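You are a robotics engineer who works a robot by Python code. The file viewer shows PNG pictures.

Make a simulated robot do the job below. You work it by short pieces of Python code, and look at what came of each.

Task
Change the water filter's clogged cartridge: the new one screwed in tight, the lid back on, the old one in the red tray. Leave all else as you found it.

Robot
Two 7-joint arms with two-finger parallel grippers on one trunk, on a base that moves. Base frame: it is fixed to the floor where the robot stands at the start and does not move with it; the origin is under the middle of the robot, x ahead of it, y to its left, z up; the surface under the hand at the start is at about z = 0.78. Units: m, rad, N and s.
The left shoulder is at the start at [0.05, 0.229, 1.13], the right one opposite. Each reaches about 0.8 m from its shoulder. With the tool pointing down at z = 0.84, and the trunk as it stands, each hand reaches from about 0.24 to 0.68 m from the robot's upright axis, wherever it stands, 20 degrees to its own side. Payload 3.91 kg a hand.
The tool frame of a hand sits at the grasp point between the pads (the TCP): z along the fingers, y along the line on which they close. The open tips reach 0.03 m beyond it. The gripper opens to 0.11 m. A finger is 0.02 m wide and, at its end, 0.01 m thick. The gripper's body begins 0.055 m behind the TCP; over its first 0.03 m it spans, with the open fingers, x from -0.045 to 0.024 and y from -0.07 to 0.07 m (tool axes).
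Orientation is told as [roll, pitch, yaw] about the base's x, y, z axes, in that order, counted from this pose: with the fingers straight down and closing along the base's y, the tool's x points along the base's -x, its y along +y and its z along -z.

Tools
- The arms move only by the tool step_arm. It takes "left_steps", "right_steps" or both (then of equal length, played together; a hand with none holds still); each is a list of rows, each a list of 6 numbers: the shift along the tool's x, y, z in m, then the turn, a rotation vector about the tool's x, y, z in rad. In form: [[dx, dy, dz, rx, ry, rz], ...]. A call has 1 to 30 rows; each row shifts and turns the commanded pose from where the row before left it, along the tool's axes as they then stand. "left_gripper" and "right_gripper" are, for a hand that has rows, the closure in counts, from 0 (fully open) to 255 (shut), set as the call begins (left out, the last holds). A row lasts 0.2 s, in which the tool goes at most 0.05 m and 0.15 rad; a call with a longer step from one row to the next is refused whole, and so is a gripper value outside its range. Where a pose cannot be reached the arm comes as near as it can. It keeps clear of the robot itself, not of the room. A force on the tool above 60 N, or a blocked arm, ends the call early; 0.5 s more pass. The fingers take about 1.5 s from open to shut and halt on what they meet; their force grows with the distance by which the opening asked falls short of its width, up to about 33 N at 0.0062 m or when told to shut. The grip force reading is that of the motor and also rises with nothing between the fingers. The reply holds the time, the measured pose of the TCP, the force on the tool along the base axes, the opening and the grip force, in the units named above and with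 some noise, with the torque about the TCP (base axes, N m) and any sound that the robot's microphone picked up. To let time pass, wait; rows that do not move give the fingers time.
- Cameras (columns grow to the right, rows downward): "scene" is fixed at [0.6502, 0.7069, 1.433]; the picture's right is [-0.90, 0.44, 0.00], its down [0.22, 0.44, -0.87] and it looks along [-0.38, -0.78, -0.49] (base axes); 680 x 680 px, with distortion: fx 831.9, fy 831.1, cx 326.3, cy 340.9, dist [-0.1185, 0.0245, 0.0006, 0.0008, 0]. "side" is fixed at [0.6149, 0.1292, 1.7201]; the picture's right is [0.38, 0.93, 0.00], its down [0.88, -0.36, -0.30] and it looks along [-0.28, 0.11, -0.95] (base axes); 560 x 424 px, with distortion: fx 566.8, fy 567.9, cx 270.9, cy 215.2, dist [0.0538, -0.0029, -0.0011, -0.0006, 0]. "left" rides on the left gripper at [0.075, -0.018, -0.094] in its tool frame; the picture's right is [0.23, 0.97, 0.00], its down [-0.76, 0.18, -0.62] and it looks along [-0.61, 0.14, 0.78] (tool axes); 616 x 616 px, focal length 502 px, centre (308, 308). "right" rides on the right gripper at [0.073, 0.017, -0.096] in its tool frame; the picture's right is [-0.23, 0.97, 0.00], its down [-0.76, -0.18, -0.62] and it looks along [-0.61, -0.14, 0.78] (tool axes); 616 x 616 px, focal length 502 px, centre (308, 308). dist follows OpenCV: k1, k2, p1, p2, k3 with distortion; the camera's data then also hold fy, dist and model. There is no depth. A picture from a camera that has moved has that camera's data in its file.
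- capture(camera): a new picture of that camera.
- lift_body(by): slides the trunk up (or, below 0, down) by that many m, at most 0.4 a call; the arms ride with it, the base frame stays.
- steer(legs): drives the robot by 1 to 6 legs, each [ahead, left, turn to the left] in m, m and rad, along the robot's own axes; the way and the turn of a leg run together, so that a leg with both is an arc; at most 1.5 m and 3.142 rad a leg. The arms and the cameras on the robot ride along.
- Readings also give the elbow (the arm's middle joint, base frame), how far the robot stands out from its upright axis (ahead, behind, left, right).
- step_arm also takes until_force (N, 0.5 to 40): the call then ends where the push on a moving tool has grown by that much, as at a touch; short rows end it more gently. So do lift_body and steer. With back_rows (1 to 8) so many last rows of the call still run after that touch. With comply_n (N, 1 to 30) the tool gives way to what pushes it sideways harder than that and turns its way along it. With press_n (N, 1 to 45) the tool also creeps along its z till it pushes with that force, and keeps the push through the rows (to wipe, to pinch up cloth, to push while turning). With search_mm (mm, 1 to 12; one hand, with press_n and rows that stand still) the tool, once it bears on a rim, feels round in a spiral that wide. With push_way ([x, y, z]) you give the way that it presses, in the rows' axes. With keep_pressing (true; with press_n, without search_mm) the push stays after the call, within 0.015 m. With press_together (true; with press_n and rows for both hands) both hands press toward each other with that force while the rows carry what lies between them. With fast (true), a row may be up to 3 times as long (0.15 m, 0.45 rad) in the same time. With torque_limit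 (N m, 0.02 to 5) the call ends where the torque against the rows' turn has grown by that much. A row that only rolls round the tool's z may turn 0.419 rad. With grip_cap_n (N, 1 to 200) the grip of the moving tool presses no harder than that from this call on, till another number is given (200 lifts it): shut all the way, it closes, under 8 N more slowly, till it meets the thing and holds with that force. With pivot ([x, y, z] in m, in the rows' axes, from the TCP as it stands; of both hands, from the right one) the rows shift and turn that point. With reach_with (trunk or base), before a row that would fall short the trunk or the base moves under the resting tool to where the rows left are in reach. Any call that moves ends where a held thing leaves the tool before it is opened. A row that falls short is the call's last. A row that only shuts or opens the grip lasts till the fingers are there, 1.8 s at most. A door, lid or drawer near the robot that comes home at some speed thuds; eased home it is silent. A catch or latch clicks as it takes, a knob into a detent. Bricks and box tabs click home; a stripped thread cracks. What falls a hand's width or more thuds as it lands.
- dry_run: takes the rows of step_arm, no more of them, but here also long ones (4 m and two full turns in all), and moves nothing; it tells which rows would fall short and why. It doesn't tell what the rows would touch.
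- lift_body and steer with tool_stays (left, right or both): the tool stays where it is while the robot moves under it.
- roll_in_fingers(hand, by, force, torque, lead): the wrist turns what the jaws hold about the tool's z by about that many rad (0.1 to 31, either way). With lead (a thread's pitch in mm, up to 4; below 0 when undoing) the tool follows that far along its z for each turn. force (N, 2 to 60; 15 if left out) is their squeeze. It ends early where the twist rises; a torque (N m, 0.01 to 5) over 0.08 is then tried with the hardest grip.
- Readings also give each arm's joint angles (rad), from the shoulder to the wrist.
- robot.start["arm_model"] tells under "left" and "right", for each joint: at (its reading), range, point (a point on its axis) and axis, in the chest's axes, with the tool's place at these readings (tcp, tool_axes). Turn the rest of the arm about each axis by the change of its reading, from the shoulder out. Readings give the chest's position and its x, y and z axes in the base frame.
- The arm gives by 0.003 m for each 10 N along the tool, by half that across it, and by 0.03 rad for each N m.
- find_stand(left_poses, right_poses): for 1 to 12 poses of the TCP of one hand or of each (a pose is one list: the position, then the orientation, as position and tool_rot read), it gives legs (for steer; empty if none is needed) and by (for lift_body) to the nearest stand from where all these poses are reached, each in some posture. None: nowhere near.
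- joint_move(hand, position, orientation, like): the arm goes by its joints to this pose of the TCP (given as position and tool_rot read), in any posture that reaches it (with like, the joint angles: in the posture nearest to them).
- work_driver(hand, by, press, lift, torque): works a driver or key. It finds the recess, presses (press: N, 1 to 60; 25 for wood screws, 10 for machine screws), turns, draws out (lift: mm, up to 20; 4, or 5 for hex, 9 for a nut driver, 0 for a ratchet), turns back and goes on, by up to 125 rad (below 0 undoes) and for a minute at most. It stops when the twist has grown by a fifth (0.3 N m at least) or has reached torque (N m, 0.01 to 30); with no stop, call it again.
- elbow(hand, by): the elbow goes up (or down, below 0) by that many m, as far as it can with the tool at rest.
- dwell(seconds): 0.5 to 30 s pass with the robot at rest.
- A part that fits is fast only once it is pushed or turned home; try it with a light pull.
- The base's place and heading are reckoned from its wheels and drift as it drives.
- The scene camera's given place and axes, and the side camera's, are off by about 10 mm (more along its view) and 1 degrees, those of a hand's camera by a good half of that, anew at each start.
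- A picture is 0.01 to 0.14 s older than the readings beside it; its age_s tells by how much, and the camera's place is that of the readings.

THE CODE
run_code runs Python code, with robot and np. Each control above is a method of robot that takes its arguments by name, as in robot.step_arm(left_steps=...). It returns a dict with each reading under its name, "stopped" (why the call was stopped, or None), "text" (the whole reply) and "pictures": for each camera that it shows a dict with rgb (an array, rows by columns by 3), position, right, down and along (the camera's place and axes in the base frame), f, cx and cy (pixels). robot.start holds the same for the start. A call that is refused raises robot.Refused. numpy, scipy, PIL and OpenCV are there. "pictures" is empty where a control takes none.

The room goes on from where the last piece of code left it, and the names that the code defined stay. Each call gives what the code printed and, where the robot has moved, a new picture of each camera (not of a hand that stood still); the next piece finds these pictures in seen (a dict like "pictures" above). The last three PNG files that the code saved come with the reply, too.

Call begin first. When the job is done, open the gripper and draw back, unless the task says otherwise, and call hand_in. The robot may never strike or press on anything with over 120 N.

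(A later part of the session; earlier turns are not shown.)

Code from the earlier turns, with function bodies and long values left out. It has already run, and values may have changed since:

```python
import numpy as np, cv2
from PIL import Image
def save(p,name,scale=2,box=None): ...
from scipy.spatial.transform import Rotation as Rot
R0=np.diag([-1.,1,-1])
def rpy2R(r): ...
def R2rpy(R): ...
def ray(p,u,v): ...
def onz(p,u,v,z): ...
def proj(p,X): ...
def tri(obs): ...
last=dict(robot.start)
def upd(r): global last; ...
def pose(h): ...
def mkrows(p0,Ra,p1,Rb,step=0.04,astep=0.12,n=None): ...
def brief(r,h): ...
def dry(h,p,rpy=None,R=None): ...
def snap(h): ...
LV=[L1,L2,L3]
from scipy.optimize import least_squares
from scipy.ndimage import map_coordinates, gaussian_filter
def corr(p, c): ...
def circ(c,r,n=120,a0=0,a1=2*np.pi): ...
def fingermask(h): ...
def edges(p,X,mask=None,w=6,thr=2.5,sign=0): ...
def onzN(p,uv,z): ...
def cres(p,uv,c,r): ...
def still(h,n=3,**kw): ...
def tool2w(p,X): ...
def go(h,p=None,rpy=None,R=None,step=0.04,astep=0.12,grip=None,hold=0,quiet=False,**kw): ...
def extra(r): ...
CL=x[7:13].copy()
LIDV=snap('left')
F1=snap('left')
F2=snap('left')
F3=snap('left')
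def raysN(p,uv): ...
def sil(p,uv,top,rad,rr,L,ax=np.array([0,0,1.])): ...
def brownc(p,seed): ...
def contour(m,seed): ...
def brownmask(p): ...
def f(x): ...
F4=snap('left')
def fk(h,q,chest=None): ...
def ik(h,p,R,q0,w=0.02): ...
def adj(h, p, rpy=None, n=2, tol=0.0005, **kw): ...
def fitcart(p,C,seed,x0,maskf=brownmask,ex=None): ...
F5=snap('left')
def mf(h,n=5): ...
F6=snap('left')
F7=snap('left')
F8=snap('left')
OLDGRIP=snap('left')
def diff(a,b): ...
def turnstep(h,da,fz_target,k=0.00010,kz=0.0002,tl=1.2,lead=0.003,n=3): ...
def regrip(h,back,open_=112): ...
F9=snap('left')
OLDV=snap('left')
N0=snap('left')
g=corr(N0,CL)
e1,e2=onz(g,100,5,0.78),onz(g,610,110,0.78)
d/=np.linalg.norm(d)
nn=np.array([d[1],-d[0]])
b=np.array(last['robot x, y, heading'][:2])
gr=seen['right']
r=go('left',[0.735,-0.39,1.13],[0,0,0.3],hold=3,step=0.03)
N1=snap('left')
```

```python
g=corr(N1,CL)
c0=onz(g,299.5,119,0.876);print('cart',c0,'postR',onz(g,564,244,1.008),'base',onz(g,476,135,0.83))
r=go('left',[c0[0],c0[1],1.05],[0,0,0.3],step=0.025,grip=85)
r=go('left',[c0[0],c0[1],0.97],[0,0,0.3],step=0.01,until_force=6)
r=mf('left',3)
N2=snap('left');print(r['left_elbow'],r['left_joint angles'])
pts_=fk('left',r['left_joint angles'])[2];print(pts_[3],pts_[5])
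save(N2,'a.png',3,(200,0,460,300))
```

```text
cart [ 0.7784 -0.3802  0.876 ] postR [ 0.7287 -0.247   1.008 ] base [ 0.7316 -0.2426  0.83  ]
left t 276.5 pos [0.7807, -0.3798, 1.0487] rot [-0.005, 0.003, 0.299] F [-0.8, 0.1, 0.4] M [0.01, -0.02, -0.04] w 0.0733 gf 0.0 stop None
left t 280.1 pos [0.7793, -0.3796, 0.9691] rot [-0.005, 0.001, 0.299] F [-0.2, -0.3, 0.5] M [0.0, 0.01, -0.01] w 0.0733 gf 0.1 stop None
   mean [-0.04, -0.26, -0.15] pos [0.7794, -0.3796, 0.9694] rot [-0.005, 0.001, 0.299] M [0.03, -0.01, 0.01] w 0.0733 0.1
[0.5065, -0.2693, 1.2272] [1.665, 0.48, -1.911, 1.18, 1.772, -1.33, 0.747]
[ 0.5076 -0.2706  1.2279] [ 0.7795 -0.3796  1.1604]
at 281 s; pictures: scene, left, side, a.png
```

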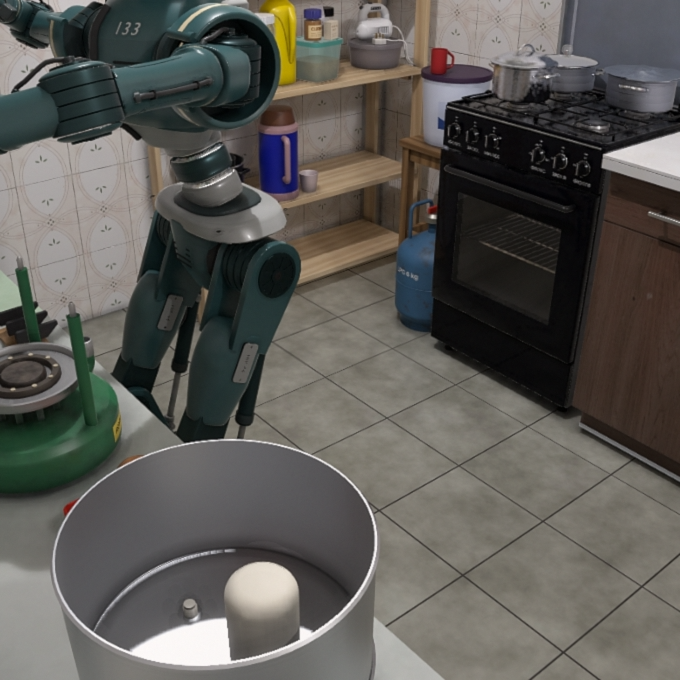

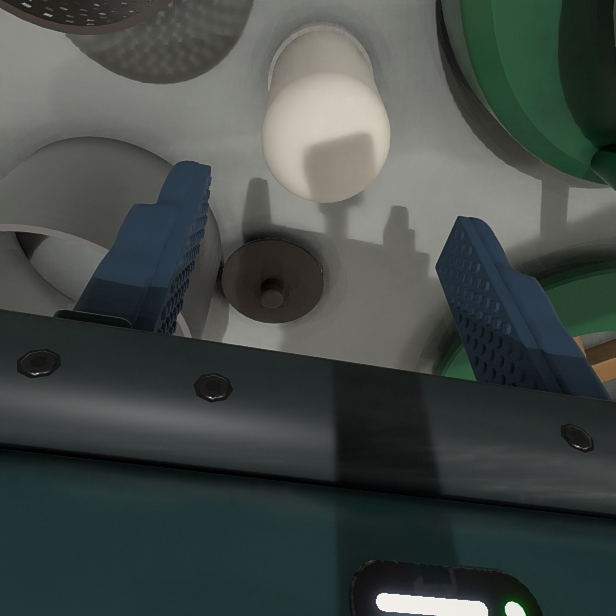

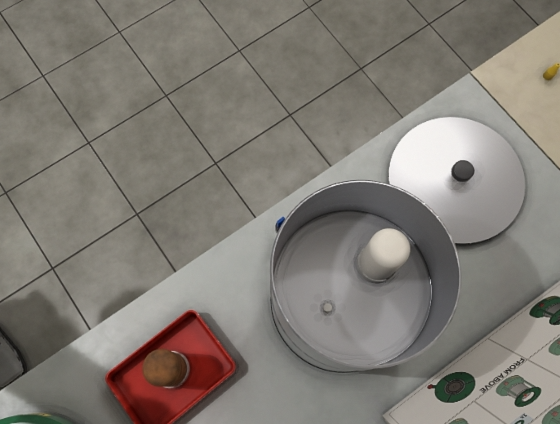

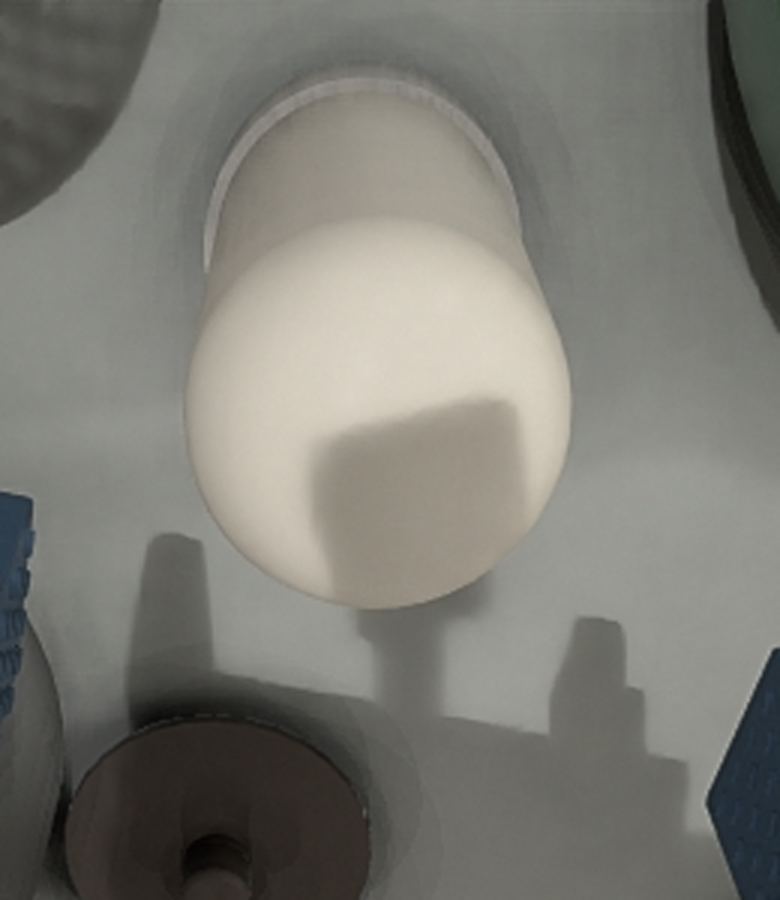

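```python
def hull_model(g,top,ax=np.array([0,0,1.]),rad=.0256,rr=.012,L=0.095):
    u=np.cross(ax,[1,0,0]);u/=np.linalg.norm(u);v=np.cross(ax,u);a=np.linspace(0,2*np.pi,180,endpoint=False);ring=np.cos(a)[:,None]*u+np.sin(a)[:,None]*v
    X=[top-ax*L+ring*rad]+[top-ax*(rr-rr*np.sin(t))+ring*(rad-rr+rr*np.cos(t)) for t in np.linspace(0,np.pi/2,10)]
    uv=proj(g,np.vstack(X)).astype(np.float32);h=cv2.convexHull(uv)[:,0];h=np.vstack([h,h[:1]])
    s=np.r_[0,np.cumsum(np.linalg.norm(np.diff(h,axis=0),axis=1))];t=np.arange(0,s[-1],3.)
    return np.stack([np.interp(t,s,h[:,0]),np.interp(t,s,h[:,1])],1)
def edges2(p,uv,mask=None,w=5,thr=2.0):
    t=np.roll(uv,-1,0)-np.roll(uv,1,0);nrm=np.stack([t[:,1],-t[:,0]],1);nrm/=np.linalg.norm(nrm,axis=1)[:,None]
    im=gaussian_filter(p['rgb'].astype(float),(0.7,0.7,0));H,W=im.shape[:2];out=[];s=np.arange(-w,w+.01,0.25)
    for a,n in zip(uv,nrm):
        q=a+s[:,None]*n
        if q.min()<1 or q[:,0].max()>W-2 or q[:,1].max()>H-2: continue
        if mask is not None and not mask[q[:,1].astype(int),q[:,0].astype(int)].all(): continue
        v=np.stack([map_coordinates(im[...,k],[q[:,1],q[:,0]],order=1) for k in range(3)],1)
        g=gaussian_filter(np.linalg.norm(np.gradient(v,0.25,axis=0),axis=1)/1.73,1.5);i=g.argmax()
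        if g[i]>thr and 1<i<len(s)-2: out.append(q[i])
    return np.array(out).reshape(-1,2)
MB=np.ones((616,616),np.uint8);cv2.fillPoly(MB,[np.array([(0,305),(616,396),(616,616),(0,616)],np.int32)],0)
def fitc(p,x0,zfix=None,ws=(10,4,2.5),show=None,cut=30):
    g=corr(p,CL);x=np.array(x0,float)
    for w in ws:
        uv=hull_model(g,x);e=edges2(g,uv,MB,w);e=e[e[:,1]>uv[:,1].min()+cut]
        f=lambda y:np.r_[sil(g,e,y,.0256,.012,.11),0 if zfix is None else (y[2]-zfix)/0.0002]
        s=least_squares(f,x,x_scale=.001,loss='cauchy',f_scale=0.7);x=s.x
    print('fit',x,'med',np.median(np.abs(s.fun)),len(e),'in tool',p['tR'].T@(x-p['tp']))
    if show:
        im=cv2.resize(p['rgb'],None,fx=2,fy=2)
        for a in hull_model(g,x): cv2.circle(im,(int(a[0]*2+.5),int(a[1]*2+.5)),1,(0,255,0),-1)
        Image.fromarray(im[:800,300:1000]).save(show)
    return x
xo=fitc(OLDV,OLDV['tp']+OLDV['tR']@[-.002,-.002,-.025],show='a.png')
fitc(F9,F9['tp']+F9['tR']@[-.002,-.002,-.025]);fitc(F5,[0.5474,0.2444,1.029]);fitc(F4,[0.548,0.2437,1.029])
xn=fitc(N2,[0.779,-0.380,0.89],show='b.png');xn=fitc(N2,xn,zfix=0.889)
```

```text
fit [0.549  0.2442 1.1956] med 0.5514206602595296 82 in tool [-0.0013 -0.0002 -0.0263]
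fit [0.5505 0.2458 1.0326] med 0.20690895741037293 160 in tool [-0.0024 -0.0021 -0.0258]
fit [0.5475 0.244  1.0295] med 0.20654744720622042 165 in tool [ 0.0006 -0.0011 -0.0257]
fit [0.5482 0.2434 1.0288] med 0.13757843478221615 146 in tool [-0.0021  0.0008  0.0468]
fit [ 0.7784 -0.3804  0.8881] med 0.3227748379146159 114 in tool [ 0.0012 -0.0001  0.0813]
fit [ 0.7783 -0.3805  0.8883] med 0.3242391432297598 113 in tool [ 0.0013 -0.0001  0.0811]
at 281 s; pictures: a.png, b.png
```

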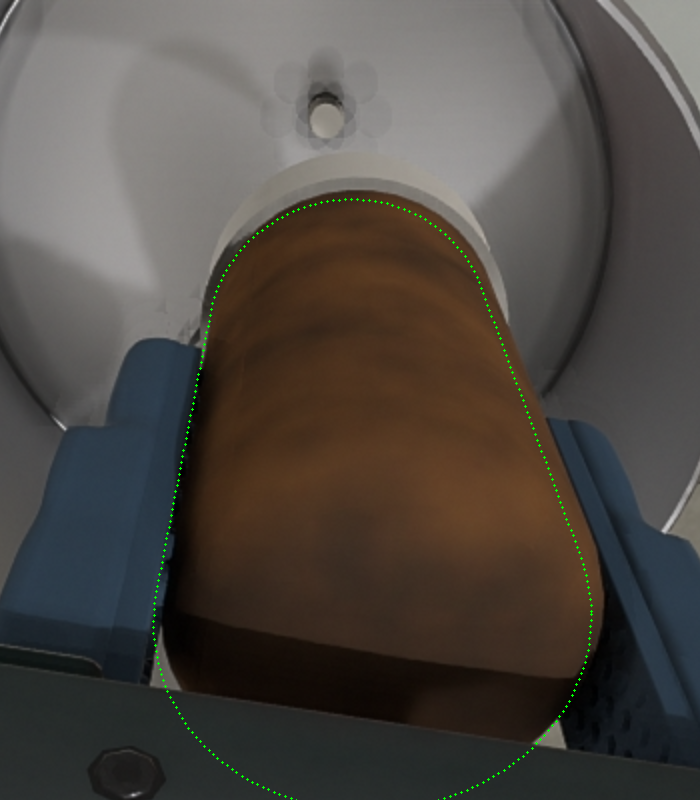

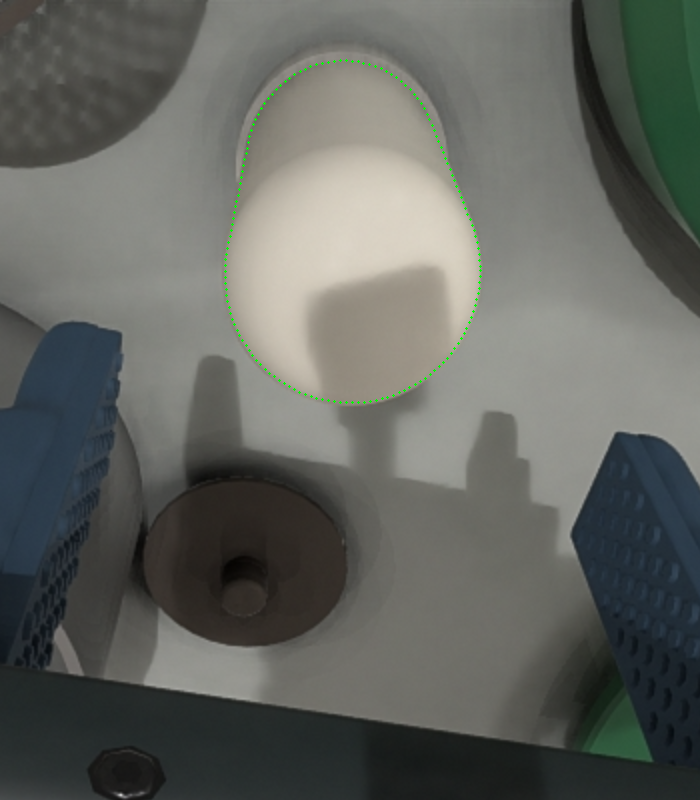

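```python
Rg=rpy2R([0.003,-0.001,0.3])
tg=xn-rpy2R([0,0,0.3])@np.array([-0.0015,-0.002,0])
print(tg)
CMD={}
r=go('left',[tg[0],tg[1],0.925],R=rpy2R([0,0,0.3]),step=0.006,until_force=5)
r=go('left',[tg[0],tg[1],0.8625],step=0.005,until_force=5)
r=mf('left',3);print(r['left_elbow'])
N3=snap('left');xn=fitc(N3,xn,show='a.png')
```

```text
[ 0.7762 -0.379   0.8883]
left t 283.0 pos [0.7771, -0.38, 0.9239] rot [0.004, -0.001, 0.301] F [0.1, 0.5, -0.5] M [-0.01, 0.01, 0.03] w 0.0733 gf 0.0 stop None
left t 286.0 pos [0.776, -0.3794, 0.8639] rot [0.002, 0.001, 0.301] F [0.1, 0.4, -0.4] M [-0.03, 0.01, -0.02] w 0.0733 gf 0.0 stop None
   mean [-0.11, -0.12, 0.11] pos [0.776, -0.3796, 0.8641] rot [0.002, -0.001, 0.301] M [0.0, 0.03, 0.05] w 0.0733 0.0
[0.5135, -0.2835, 1.1711]
fit [ 0.7775 -0.3821  0.8893] med 0.3220558516117425 148 in tool [-0.0007 -0.0028 -0.0252]
at 287 s; pictures: scene, left, side, a.png
```

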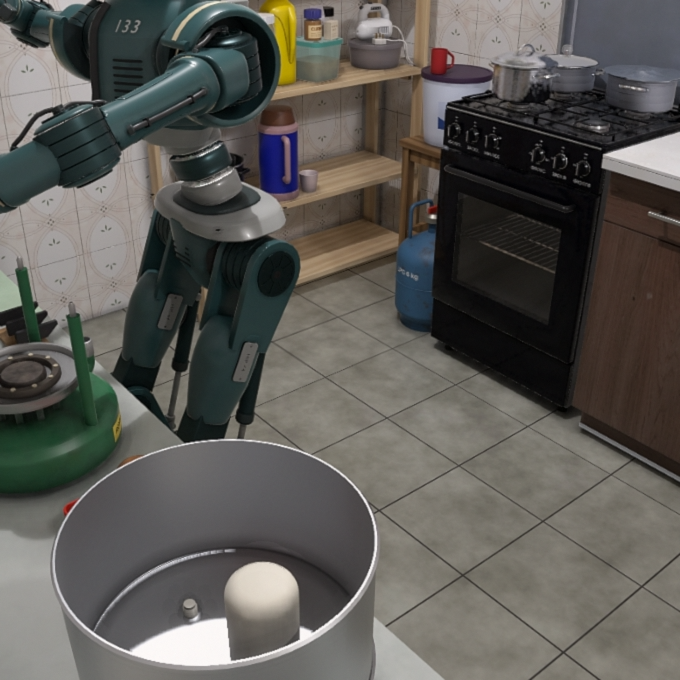

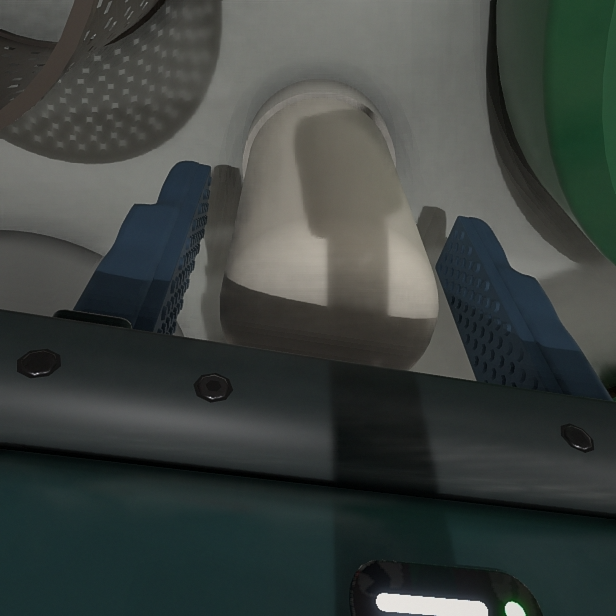

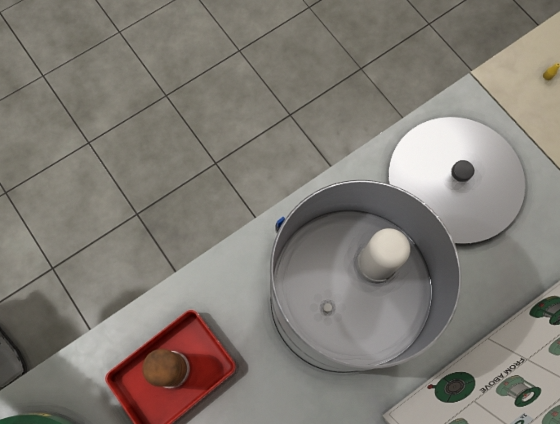

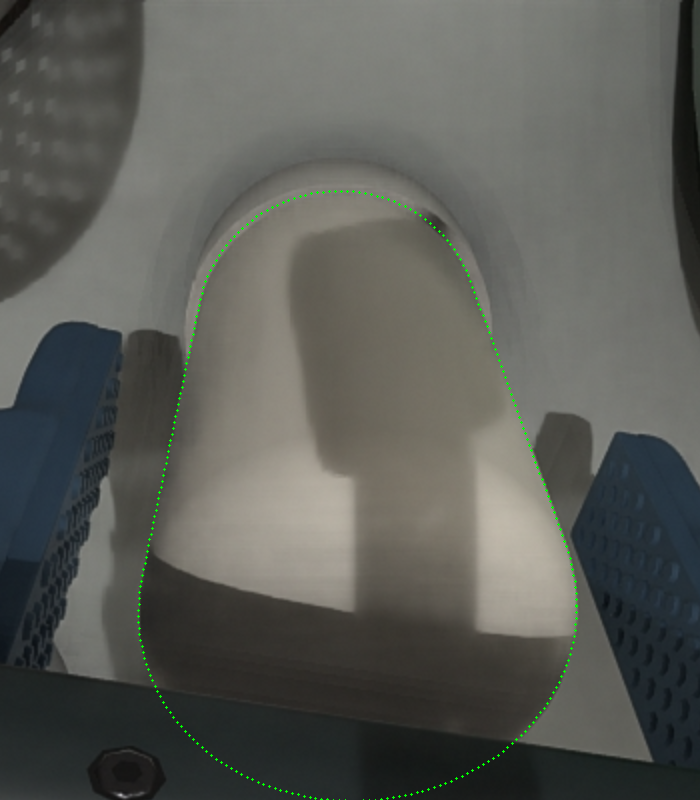

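```python
allp=LV+[F1,F2,F3,F4,F5,F6,F7,F8,F9,OLDV,N0,N1,N2,N3,OLDGRIP,LIDV]
ts=np.array([p['tR'].T@(p['position']-p['tp']) for p in allp]);print(ts.mean(0),ts.std(0))
Rs=Rot.from_matrix([p['tR'].T@np.stack([p['right'],p['down'],p['along']],1) for p in allp]);RM=Rs.mean().as_matrix();print(RM.T,(Rs*Rs.mean().inv()).as_rotvec().std(0))
TM=np.median(ts,0)
def intool(p):
    q=dict(p);q['position']=TM.copy();q['right'],q['down'],q['along']=RM[:,0],RM[:,1],RM[:,2];q['tp']=np.zeros(3);q['tR']=np.eye(3)
    # flip to a z-up frame like yaw 0
    for k in('position','right','down','along'): q[k]=R0@q[k]
    q['tR']=R0
    return q
def snap(h):
    r=robot.capture(camera=h);p=dict(r['pictures'][h])
    if h=='left':
        p['tR']=np.stack([p['right'],p['down'],p['along']],1)@RM.T;p['tp']=np.array(p['position'])-p['tR']@TM
    else: p['tp'],p['tR']=pose(h)
    return p
for n,p in dict(F5=F5,F6=F6,F7=F7,F8=F8,OLDGRIP=OLDGRIP,F9=F9,OLDV=OLDV,N3=N3).items():
    print(n,end=' ');fitc(intool(p),[0.001,-0.001 if n!='N3' else -0.003,0.026],ws=(8,4,2.5),show='a.png' if n=='OLDV' else ('b.png' if n=='F9' else None))
```

```text
[ 0.0757 -0.0177 -0.0946] [0.0013 0.0012 0.0006]
[[ 0.2277  0.9737  0.0001]
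 [-0.7616  0.1781 -0.6231]
 [-0.6068  0.1418  0.7821]] [0.0016 0.0014 0.0014]
F5 fit [-0.0012  0.0009  0.0244] med 0.21184869171232978 100 in tool [ 0.0012  0.0009 -0.0244]
F6 fit [-0.0012 -0.001   0.0245] med 0.24140567519453238 135 in tool [ 0.0012 -0.001  -0.0245]
F7 fit [-0.0023 -0.002   0.0251] med 0.20430792589988206 163 in tool [ 0.0023 -0.002  -0.0251]
F8 fit [ 0.0005 -0.0011  0.026 ] med 0.2609179058596217 136 in tool [-0.0005 -0.0011 -0.026 ]
OLDGRIP fit [-0.0001 -0.0012  0.0253] med 0.28381518887086643 148 in tool [ 0.0001 -0.0012 -0.0253]
F9 fit [-0.0006 -0.0009  0.0259] med 0.21488497638849052 159 in tool [ 0.0006 -0.0009 -0.0259]
OLDV fit [-0.0008 -0.0013  0.026 ] med 0.2793364692476584 141 in tool [ 0.0008 -0.0013 -0.026 ]
N3 fit [ 0.0012 -0.0034  0.0254] med 0.2532099975973973 148 in tool [-0.0012 -0.0034 -0.0254]
at 287 s; pictures: b.png, a.png
```

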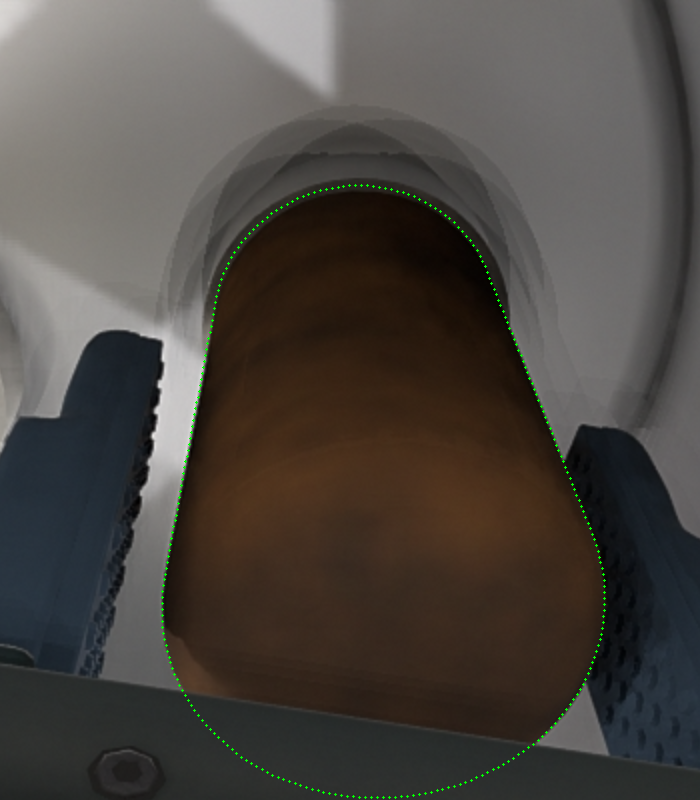

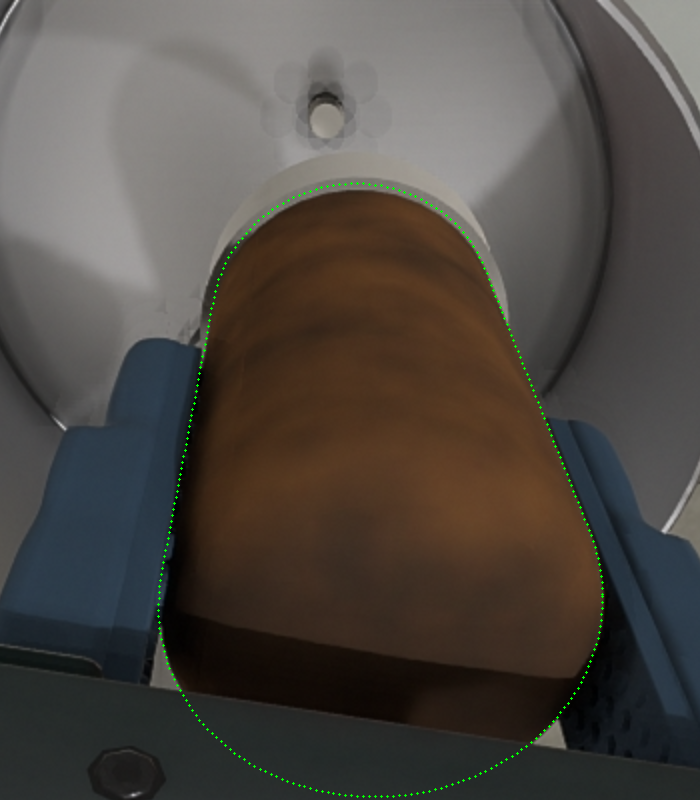

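```python
REFG=np.array([0.0005,-0.0012,-0.026])
def cart_in_tool(show=None):
    p=snap('left');x=fitc(intool(p),[0.0,-0.002,0.026],ws=(10,4,2.5),show=show);return R0.T@x,p
d=np.array([-0.0017,-0.0022,0.0003])
for i in range(3):
    r=upd(robot.step_arm(left_steps=[list(map(float,d))+[0,0,0]]+[[0]*6]*3))
    x,_=cart_in_tool();d=(x-REFG)*[0.8,0.8,0]
    if np.abs(d).max()<0.0005: break
brief(r,'left')
r=upd(robot.step_arm(left_steps=[[0]*6]*5,left_gripper=255,grip_cap_n=15));brief(r,'left')
r=upd(robot.step_arm(left_steps=[[0]*6]*3,left_gripper=255,grip_cap_n=200));brief(r,'left')
x,NEWG=cart_in_tool('a.png')
```

```text
fit [-0.0003 -0.0014  0.0262] med 0.24934803018022839 153 in tool [ 0.0003 -0.0014 -0.0262]
left t 287.6 pos [0.7778, -0.3805, 0.8633] rot [0.004, -0.001, 0.301] F [-0.1, 0.2, 0.0] M [0.01, -0.01, 0.0] w 0.0733 gf 0.1 stop None
left t 290.0 pos [0.7778, -0.3807, 0.8632] rot [0.004, -0.001, 0.301] F [-0.8, 0.7, -0.4] M [0.0, 0.0, 0.0] w 0.0507 gf 12.7 stop None
left t 290.7 pos [0.7778, -0.3807, 0.8632] rot [0.004, -0.001, 0.301] F [-0.1, 0.1, -0.9] M [-0.01, 0.02, 0.0] w 0.0505 gf 31.7 stop None
fit [ 0.0002 -0.0008  0.026 ] med 0.3418524763385379 154 in tool [-0.0002 -0.0008 -0.026 ]
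at 291 s; pictures: scene, left, side, a.png
```

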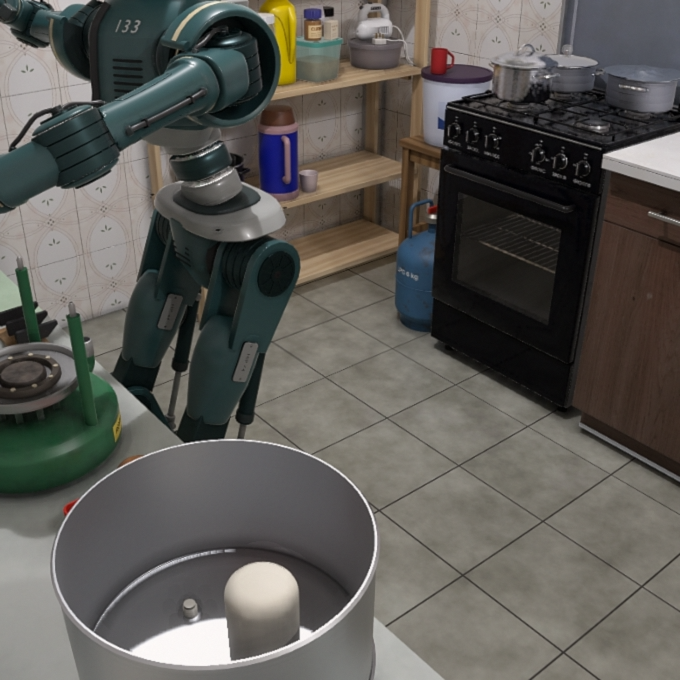

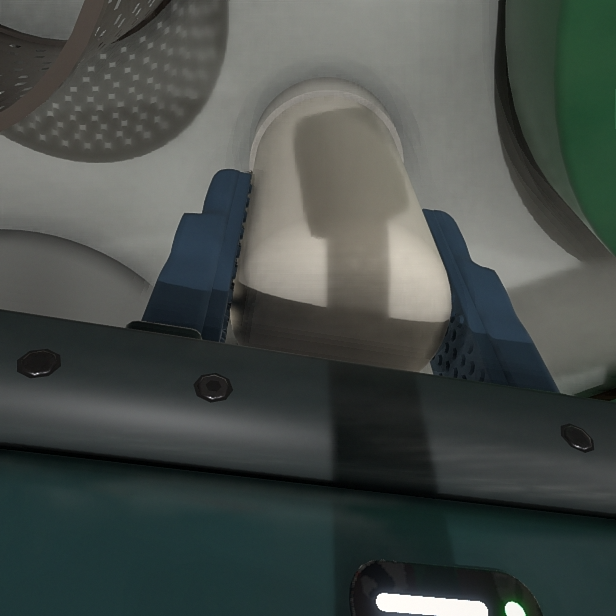

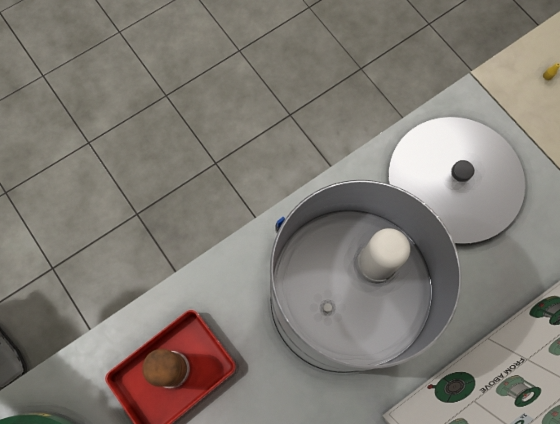

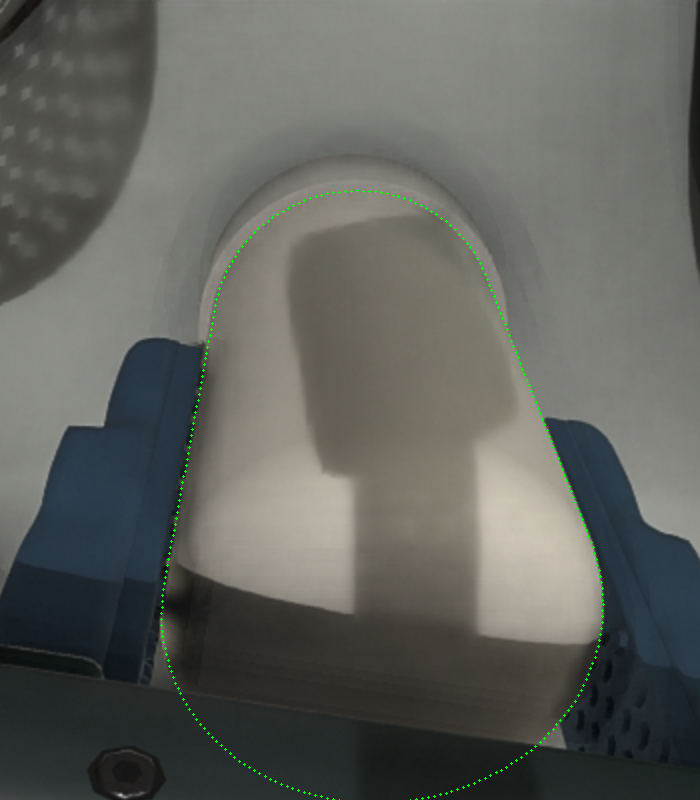

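```python
CMD={}
p0,_=pose('left')
r=go('left',[p0[0],p0[1],0.90],step=0.006,until_force=8)
r=go('left',[p0[0],p0[1],1.17],step=0.025)
r=go('left',[0.57,-0.37,1.2],[0,0,0.22],step=0.03,hold=2)
x,_=cart_in_tool();r=mf('left',3)
```

```text
left t 292.7 pos [0.7778, -0.3815, 0.8997] rot [0.002, -0.001, 0.301] F [-0.6, -0.3, -3.0] M [0.02, -0.01, 0.05] w 0.0504 gf 32.4 stop None
left t 295.5 pos [0.7775, -0.3826, 1.1691] rot [0.002, 0.001, 0.301] F [0.2, -0.1, -2.9] M [0.01, 0.02, -0.02] w 0.0504 gf 32.3 stop None
left t 297.6 pos [0.5705, -0.37, 1.2023] rot [0.006, 0.004, 0.222] F [-0.5, 0.3, -2.2] M [-0.02, 0.0, -0.01] w 0.0504 gf 32.2 stop None
fit [ 0.001  -0.0001  0.0247] med 0.24889613507848835 126 in tool [-0.001  -0.0001 -0.0247]
   mean [0.01, -0.04, -2.79] pos [0.5706, -0.3699, 1.2022] rot [0.006, 0.002, 0.222] M [-0.02, -0.01, 0.01] w 0.0504 31.9
at 298 s; pictures: scene, left, side
```

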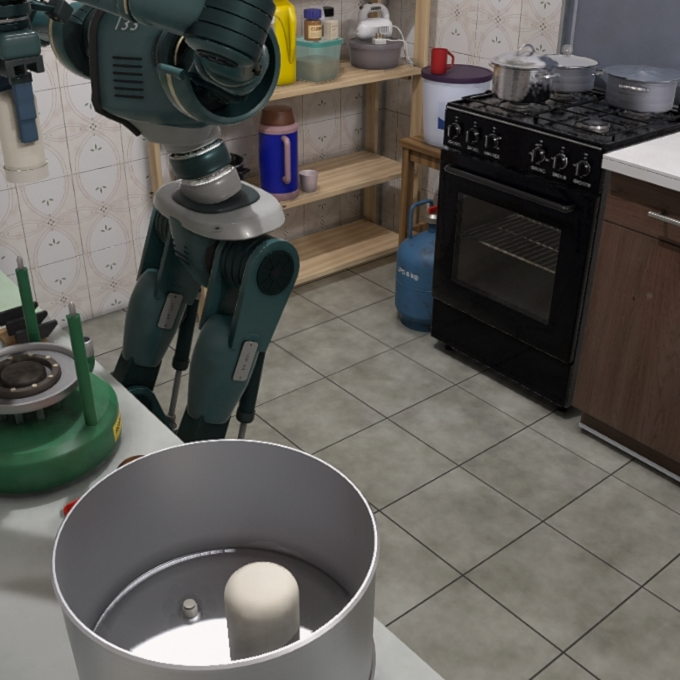

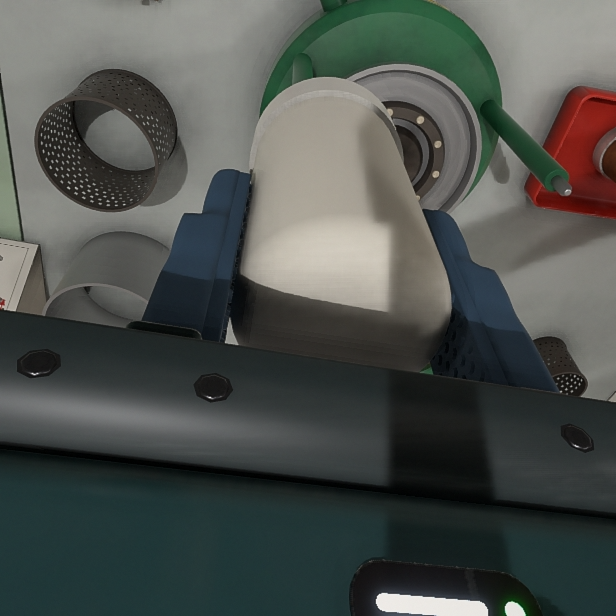

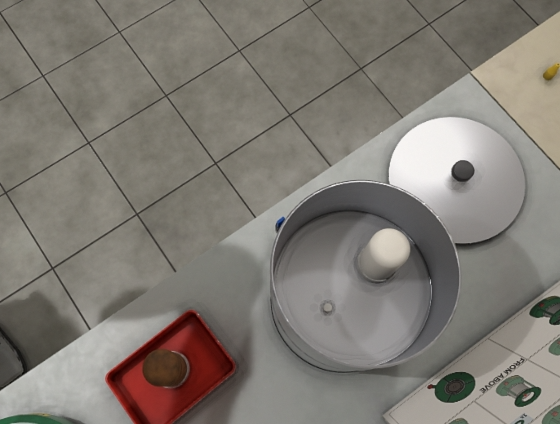

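```python
r=upd(robot.steer(legs=[[-0.073,0,0],[0,0.722,0],[0,0,-0.117]]));print(r['text'])
CMD={}
```

```text
time: 306.5
left_position: [0.3776, 0.2898, 1.2007]
left_tool_rot: [-0.002, -0.002, 0.097]
left_force: [0.3, 0.8, -1.9]
left_moment: [0.0, -0.01, 0.04]
left_gripper_width: 0.0504
left_grip_force: 32.4
left_joint angles: [2.178, 1.004, -1.702, 1.977, 2.026, -1.791, 1.011]
left_elbow: [0.1865, 0.5099, 1.3151]
right_position: [0.3107, -0.3232, 1.138]
right_tool_rot: [-0.001, -0.005, -0.208]
right_force: [0.3, 0.4, 0.2]
right_moment: [-0.01, 0.02, -0.02]
right_gripper_width: 0.1102
right_grip_force: 0.0
right_joint angles: [2.601, 1.686, -2.051, 2.375, -1.232, 2.011, -2.049]
right_elbow: [0.1222, -0.5199, 1.1951]
trunk travel left (down, up): [-0.434, 0.069]
robot x, y, heading: [0.0237, 0.0135, 0.09]
stands out: [0.421, 0.295, 0.545, 0.603]
chest position: [0.0279, 0.0129, 1.2133]
chest axes: [[0.9959, 0.0903, -0.0002], [-0.0903, 0.9959, -0.0005], [0.0001, 0.0005, 1.0]]
at 306 s; pictures: scene, right, left, side
```

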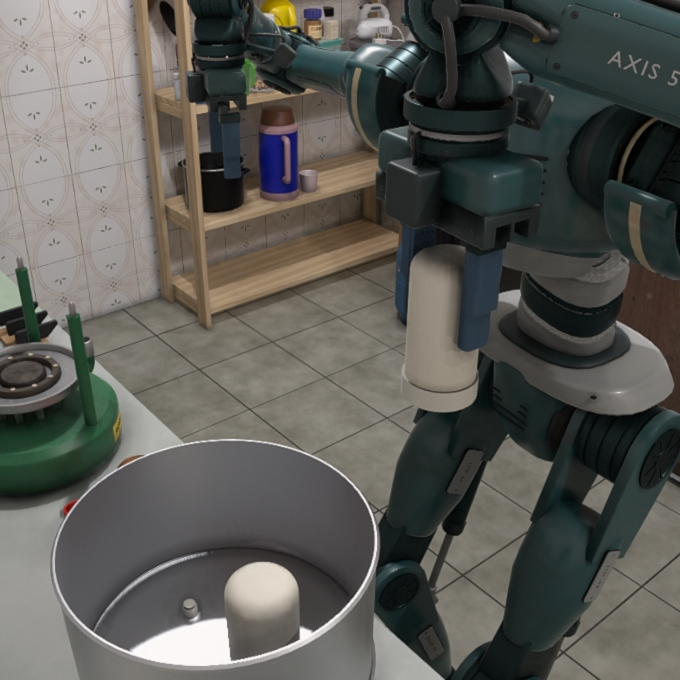

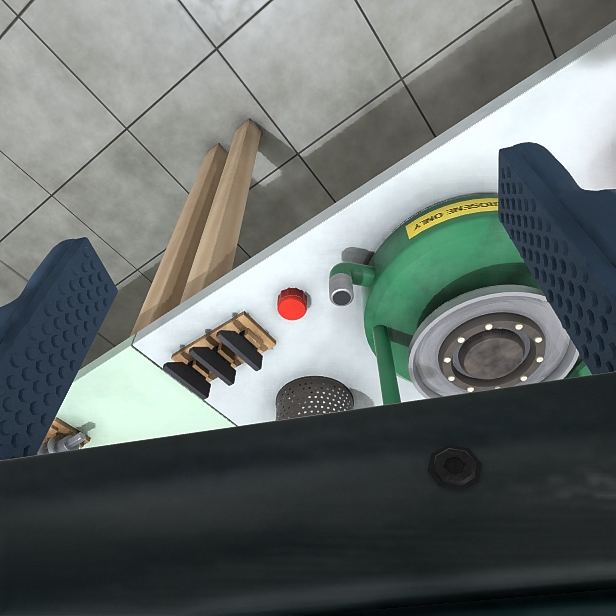

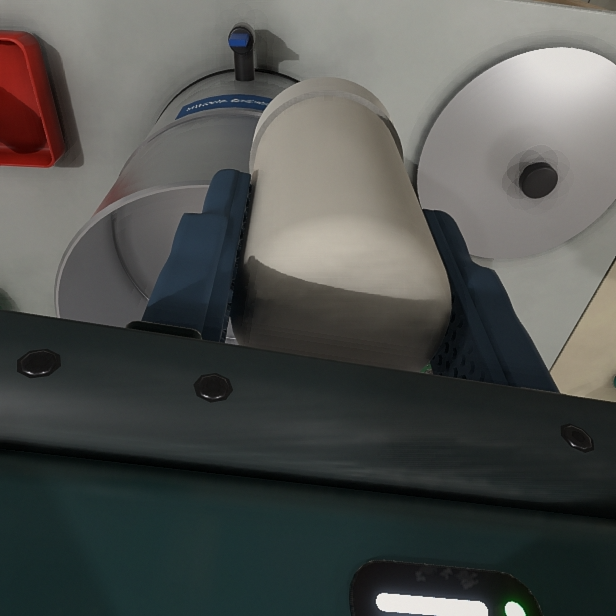

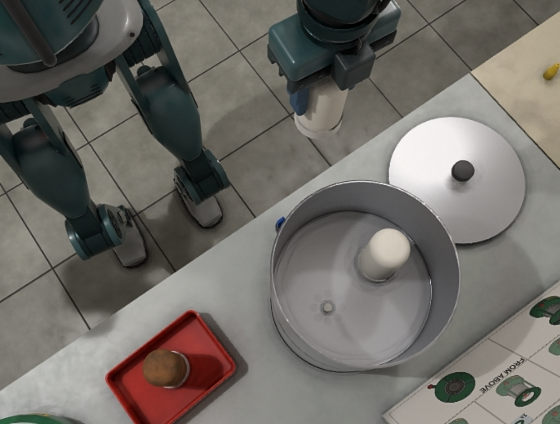

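```python
SV=[]
r=go('left',[0.551,0.244,1.17],[0,0,0.0],step=0.03,hold=3);SV.append(snap('left'))
r=go('left',[0.551,0.244,1.16],[0,0,-1.2],hold=3,astep=0.14);SV.append(snap('left'))
r=go('left',[0.551,0.244,1.16],[0,0,0.9],hold=3,astep=0.14);SV.append(snap('left'))
r=go('left',[0.551,0.244,1.16],[0,0,2.0],hold=3,astep=0.14);SV.append(snap('left'))
print(r['text'])
save(np.hstack([p['rgb'][0:140,250:380] for p in SV+[OLDV]]),'a.png',3)
```

```text
left t 308.5 pos [0.5524, 0.2441, 1.1699] rot [0.004, 0.0, 0.001] F [-0.8, 0.6, -2.5] M [-0.01, 0.03, 0.01] w 0.0504 gf 32.2 stop None
left t 311.0 pos [0.5511, 0.2433, 1.1587] rot [-0.007, 0.003, -1.199] F [-0.4, -0.4, -3.4] M [0.02, 0.02, 0.0] w 0.0504 gf 32.3 stop None
left t 314.7 pos [0.5513, 0.244, 1.1601] rot [0.005, 0.003, 0.903] F [0.0, -0.9, -2.8] M [-0.01, -0.03, 0.0] w 0.0504 gf 32.2 stop None
left t 317.0 pos [0.5516, 0.2448, 1.1582] rot [0.002, -0.001, 2.004] F [-0.3, 0.2, -2.3] M [0.0, 0.0, 0.03] w 0.0504 gf 32.4 stop None
time: 317.0
left_position: [0.5516, 0.2448, 1.1582]
left_tool_rot: [0.002, -0.001, 2.004]
left_force: [-0.3, 0.2, -2.3]
left_mean force: [-0.03, 0.05, -2.44]
left_moment: [0.0, 0.0, 0.03]
left_gripper_width: 0.0504
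left_grip_force: 32.4
left_joint angles: [2.032, 0.508, -1.911, 1.279, 1.984, -1.595, 2.618]
left_elbow: [0.2936, 0.4022, 1.335]
right_position: [0.3107, -0.3236, 1.1378]
right_tool_rot: [-0.001, -0.005, -0.208]
right_force: [0.4, -0.3, 0.2]
right_mean force: [0.08, 0.07, -0.14]
right_moment: [0.0, 0.01, 0.02]
right_gripper_width: 0.1102
right_grip_force: 0.0
right_joint angles: [2.597, 1.689, -2.054, 2.379, -1.237, 2.009, -2.051]
right_elbow: [0.1232, -0.5184, 1.1935]
left joints allow a turn about the tool's z of: [5.585, -0.349]
trunk travel left (down, up): [-0.434, 0.069]
robot x, y, heading: [0.0237, 0.0135, 0.09]
stands out: [0.608, 0.295, 0.435, 0.603]
chest position: [0.0274, 0.0124, 1.2153]
chest axes: [[0.9959, 0.09, -0.0002], [-0.09, 0.9959, -0.0001], [0.0002, 0.0002, 1.0]]
at 317 s; pictures: scene, left, side, a.png
```

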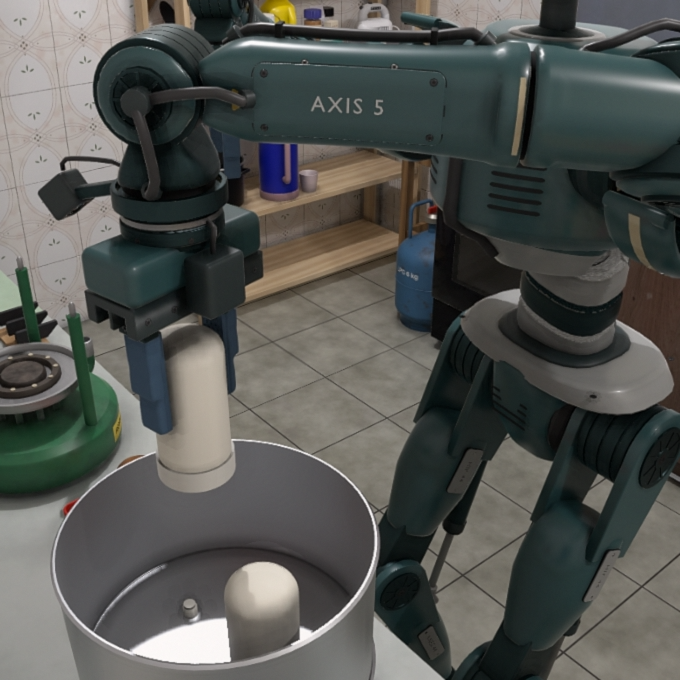

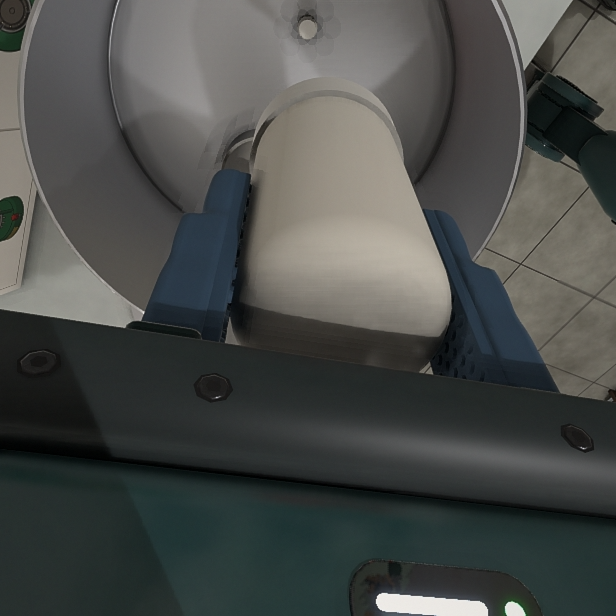

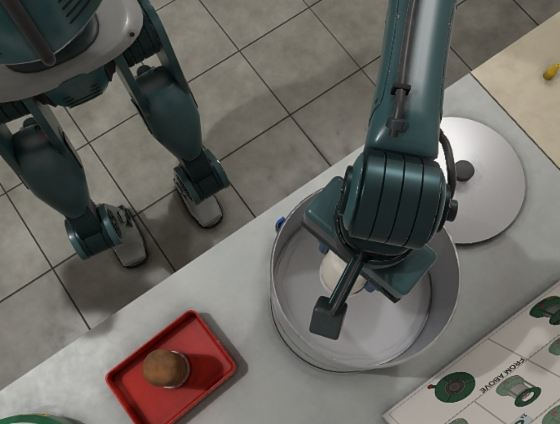

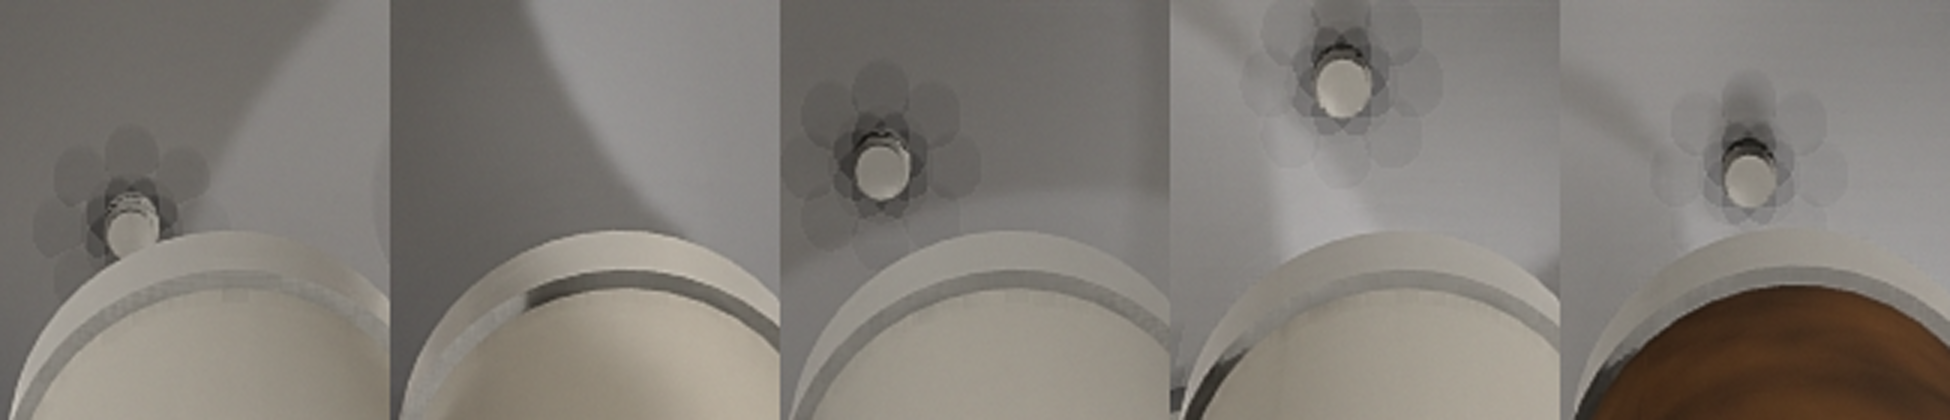

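```python
obs=[(corr(SV[0],CL),293.7,78),(corr(SV[2],CL),283.7,57),(corr(SV[3],CL),307.3,29)]
print(tri(obs));print([onz(*o,0.933) for o in obs]);print(onz(corr(OLDV,CL),312.7,60,.933))
stud=np.mean([onz(*o,0.933) for o in obs],0)
SV2=[]
for yaw in (0.45,-1.1,2.0):
    r=go('left',[stud[0],stud[1],1.16],[0,0,yaw],hold=4,astep=0.14);SV2.append(snap('left'))
save(np.hstack([p['rgb'][20:110,270:360] for p in SV2]),'a.png',6)
for p in SV2: print(proj(corr(p,CL),stud),p['tp'],R2rpy(p['tR']))
```

```text
(array([0.5666, 0.2324, 0.9356]), [0.0007, 0.0004, 0.0009])
[array([0.5673, 0.2319, 0.933 ]), array([0.5665, 0.2327, 0.933 ]), array([0.5665, 0.2336, 0.933 ])]
[0.5513 0.244  0.933 ]
left t 320.3 pos [0.5663, 0.2332, 1.1585] rot [0.007, 0.002, 0.448] F [1.0, 0.1, -3.4] M [-0.03, 0.02, 0.03] w 0.0504 gf 32.0 stop None
left t 323.6 pos [0.5664, 0.2328, 1.1595] rot [-0.001, 0.003, -1.1] F [-0.2, -0.1, -2.6] M [-0.02, -0.01, -0.01] w 0.0504 gf 32.5 stop None
left t 329.1 pos [0.5668, 0.2329, 1.1596] rot [0.003, -0.001, 1.997] F [-0.4, -0.6, -2.5] M [0.02, 0.0, 0.02] w 0.0504 gf 31.7 stop None
[[314.7157  65.7362]] [0.5657 0.2333 1.1594] [0.004  0.0029 0.4492]
[[320.8316  66.3809]] [0.5653 0.2322 1.1584] [-0.0009  0.0021 -1.0996]
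[[316.4847  59.7455]] [0.565  0.2337 1.1588] [ 0.002  -0.0031  1.9955]
at 329 s; pictures: scene, left, side, a.png
```

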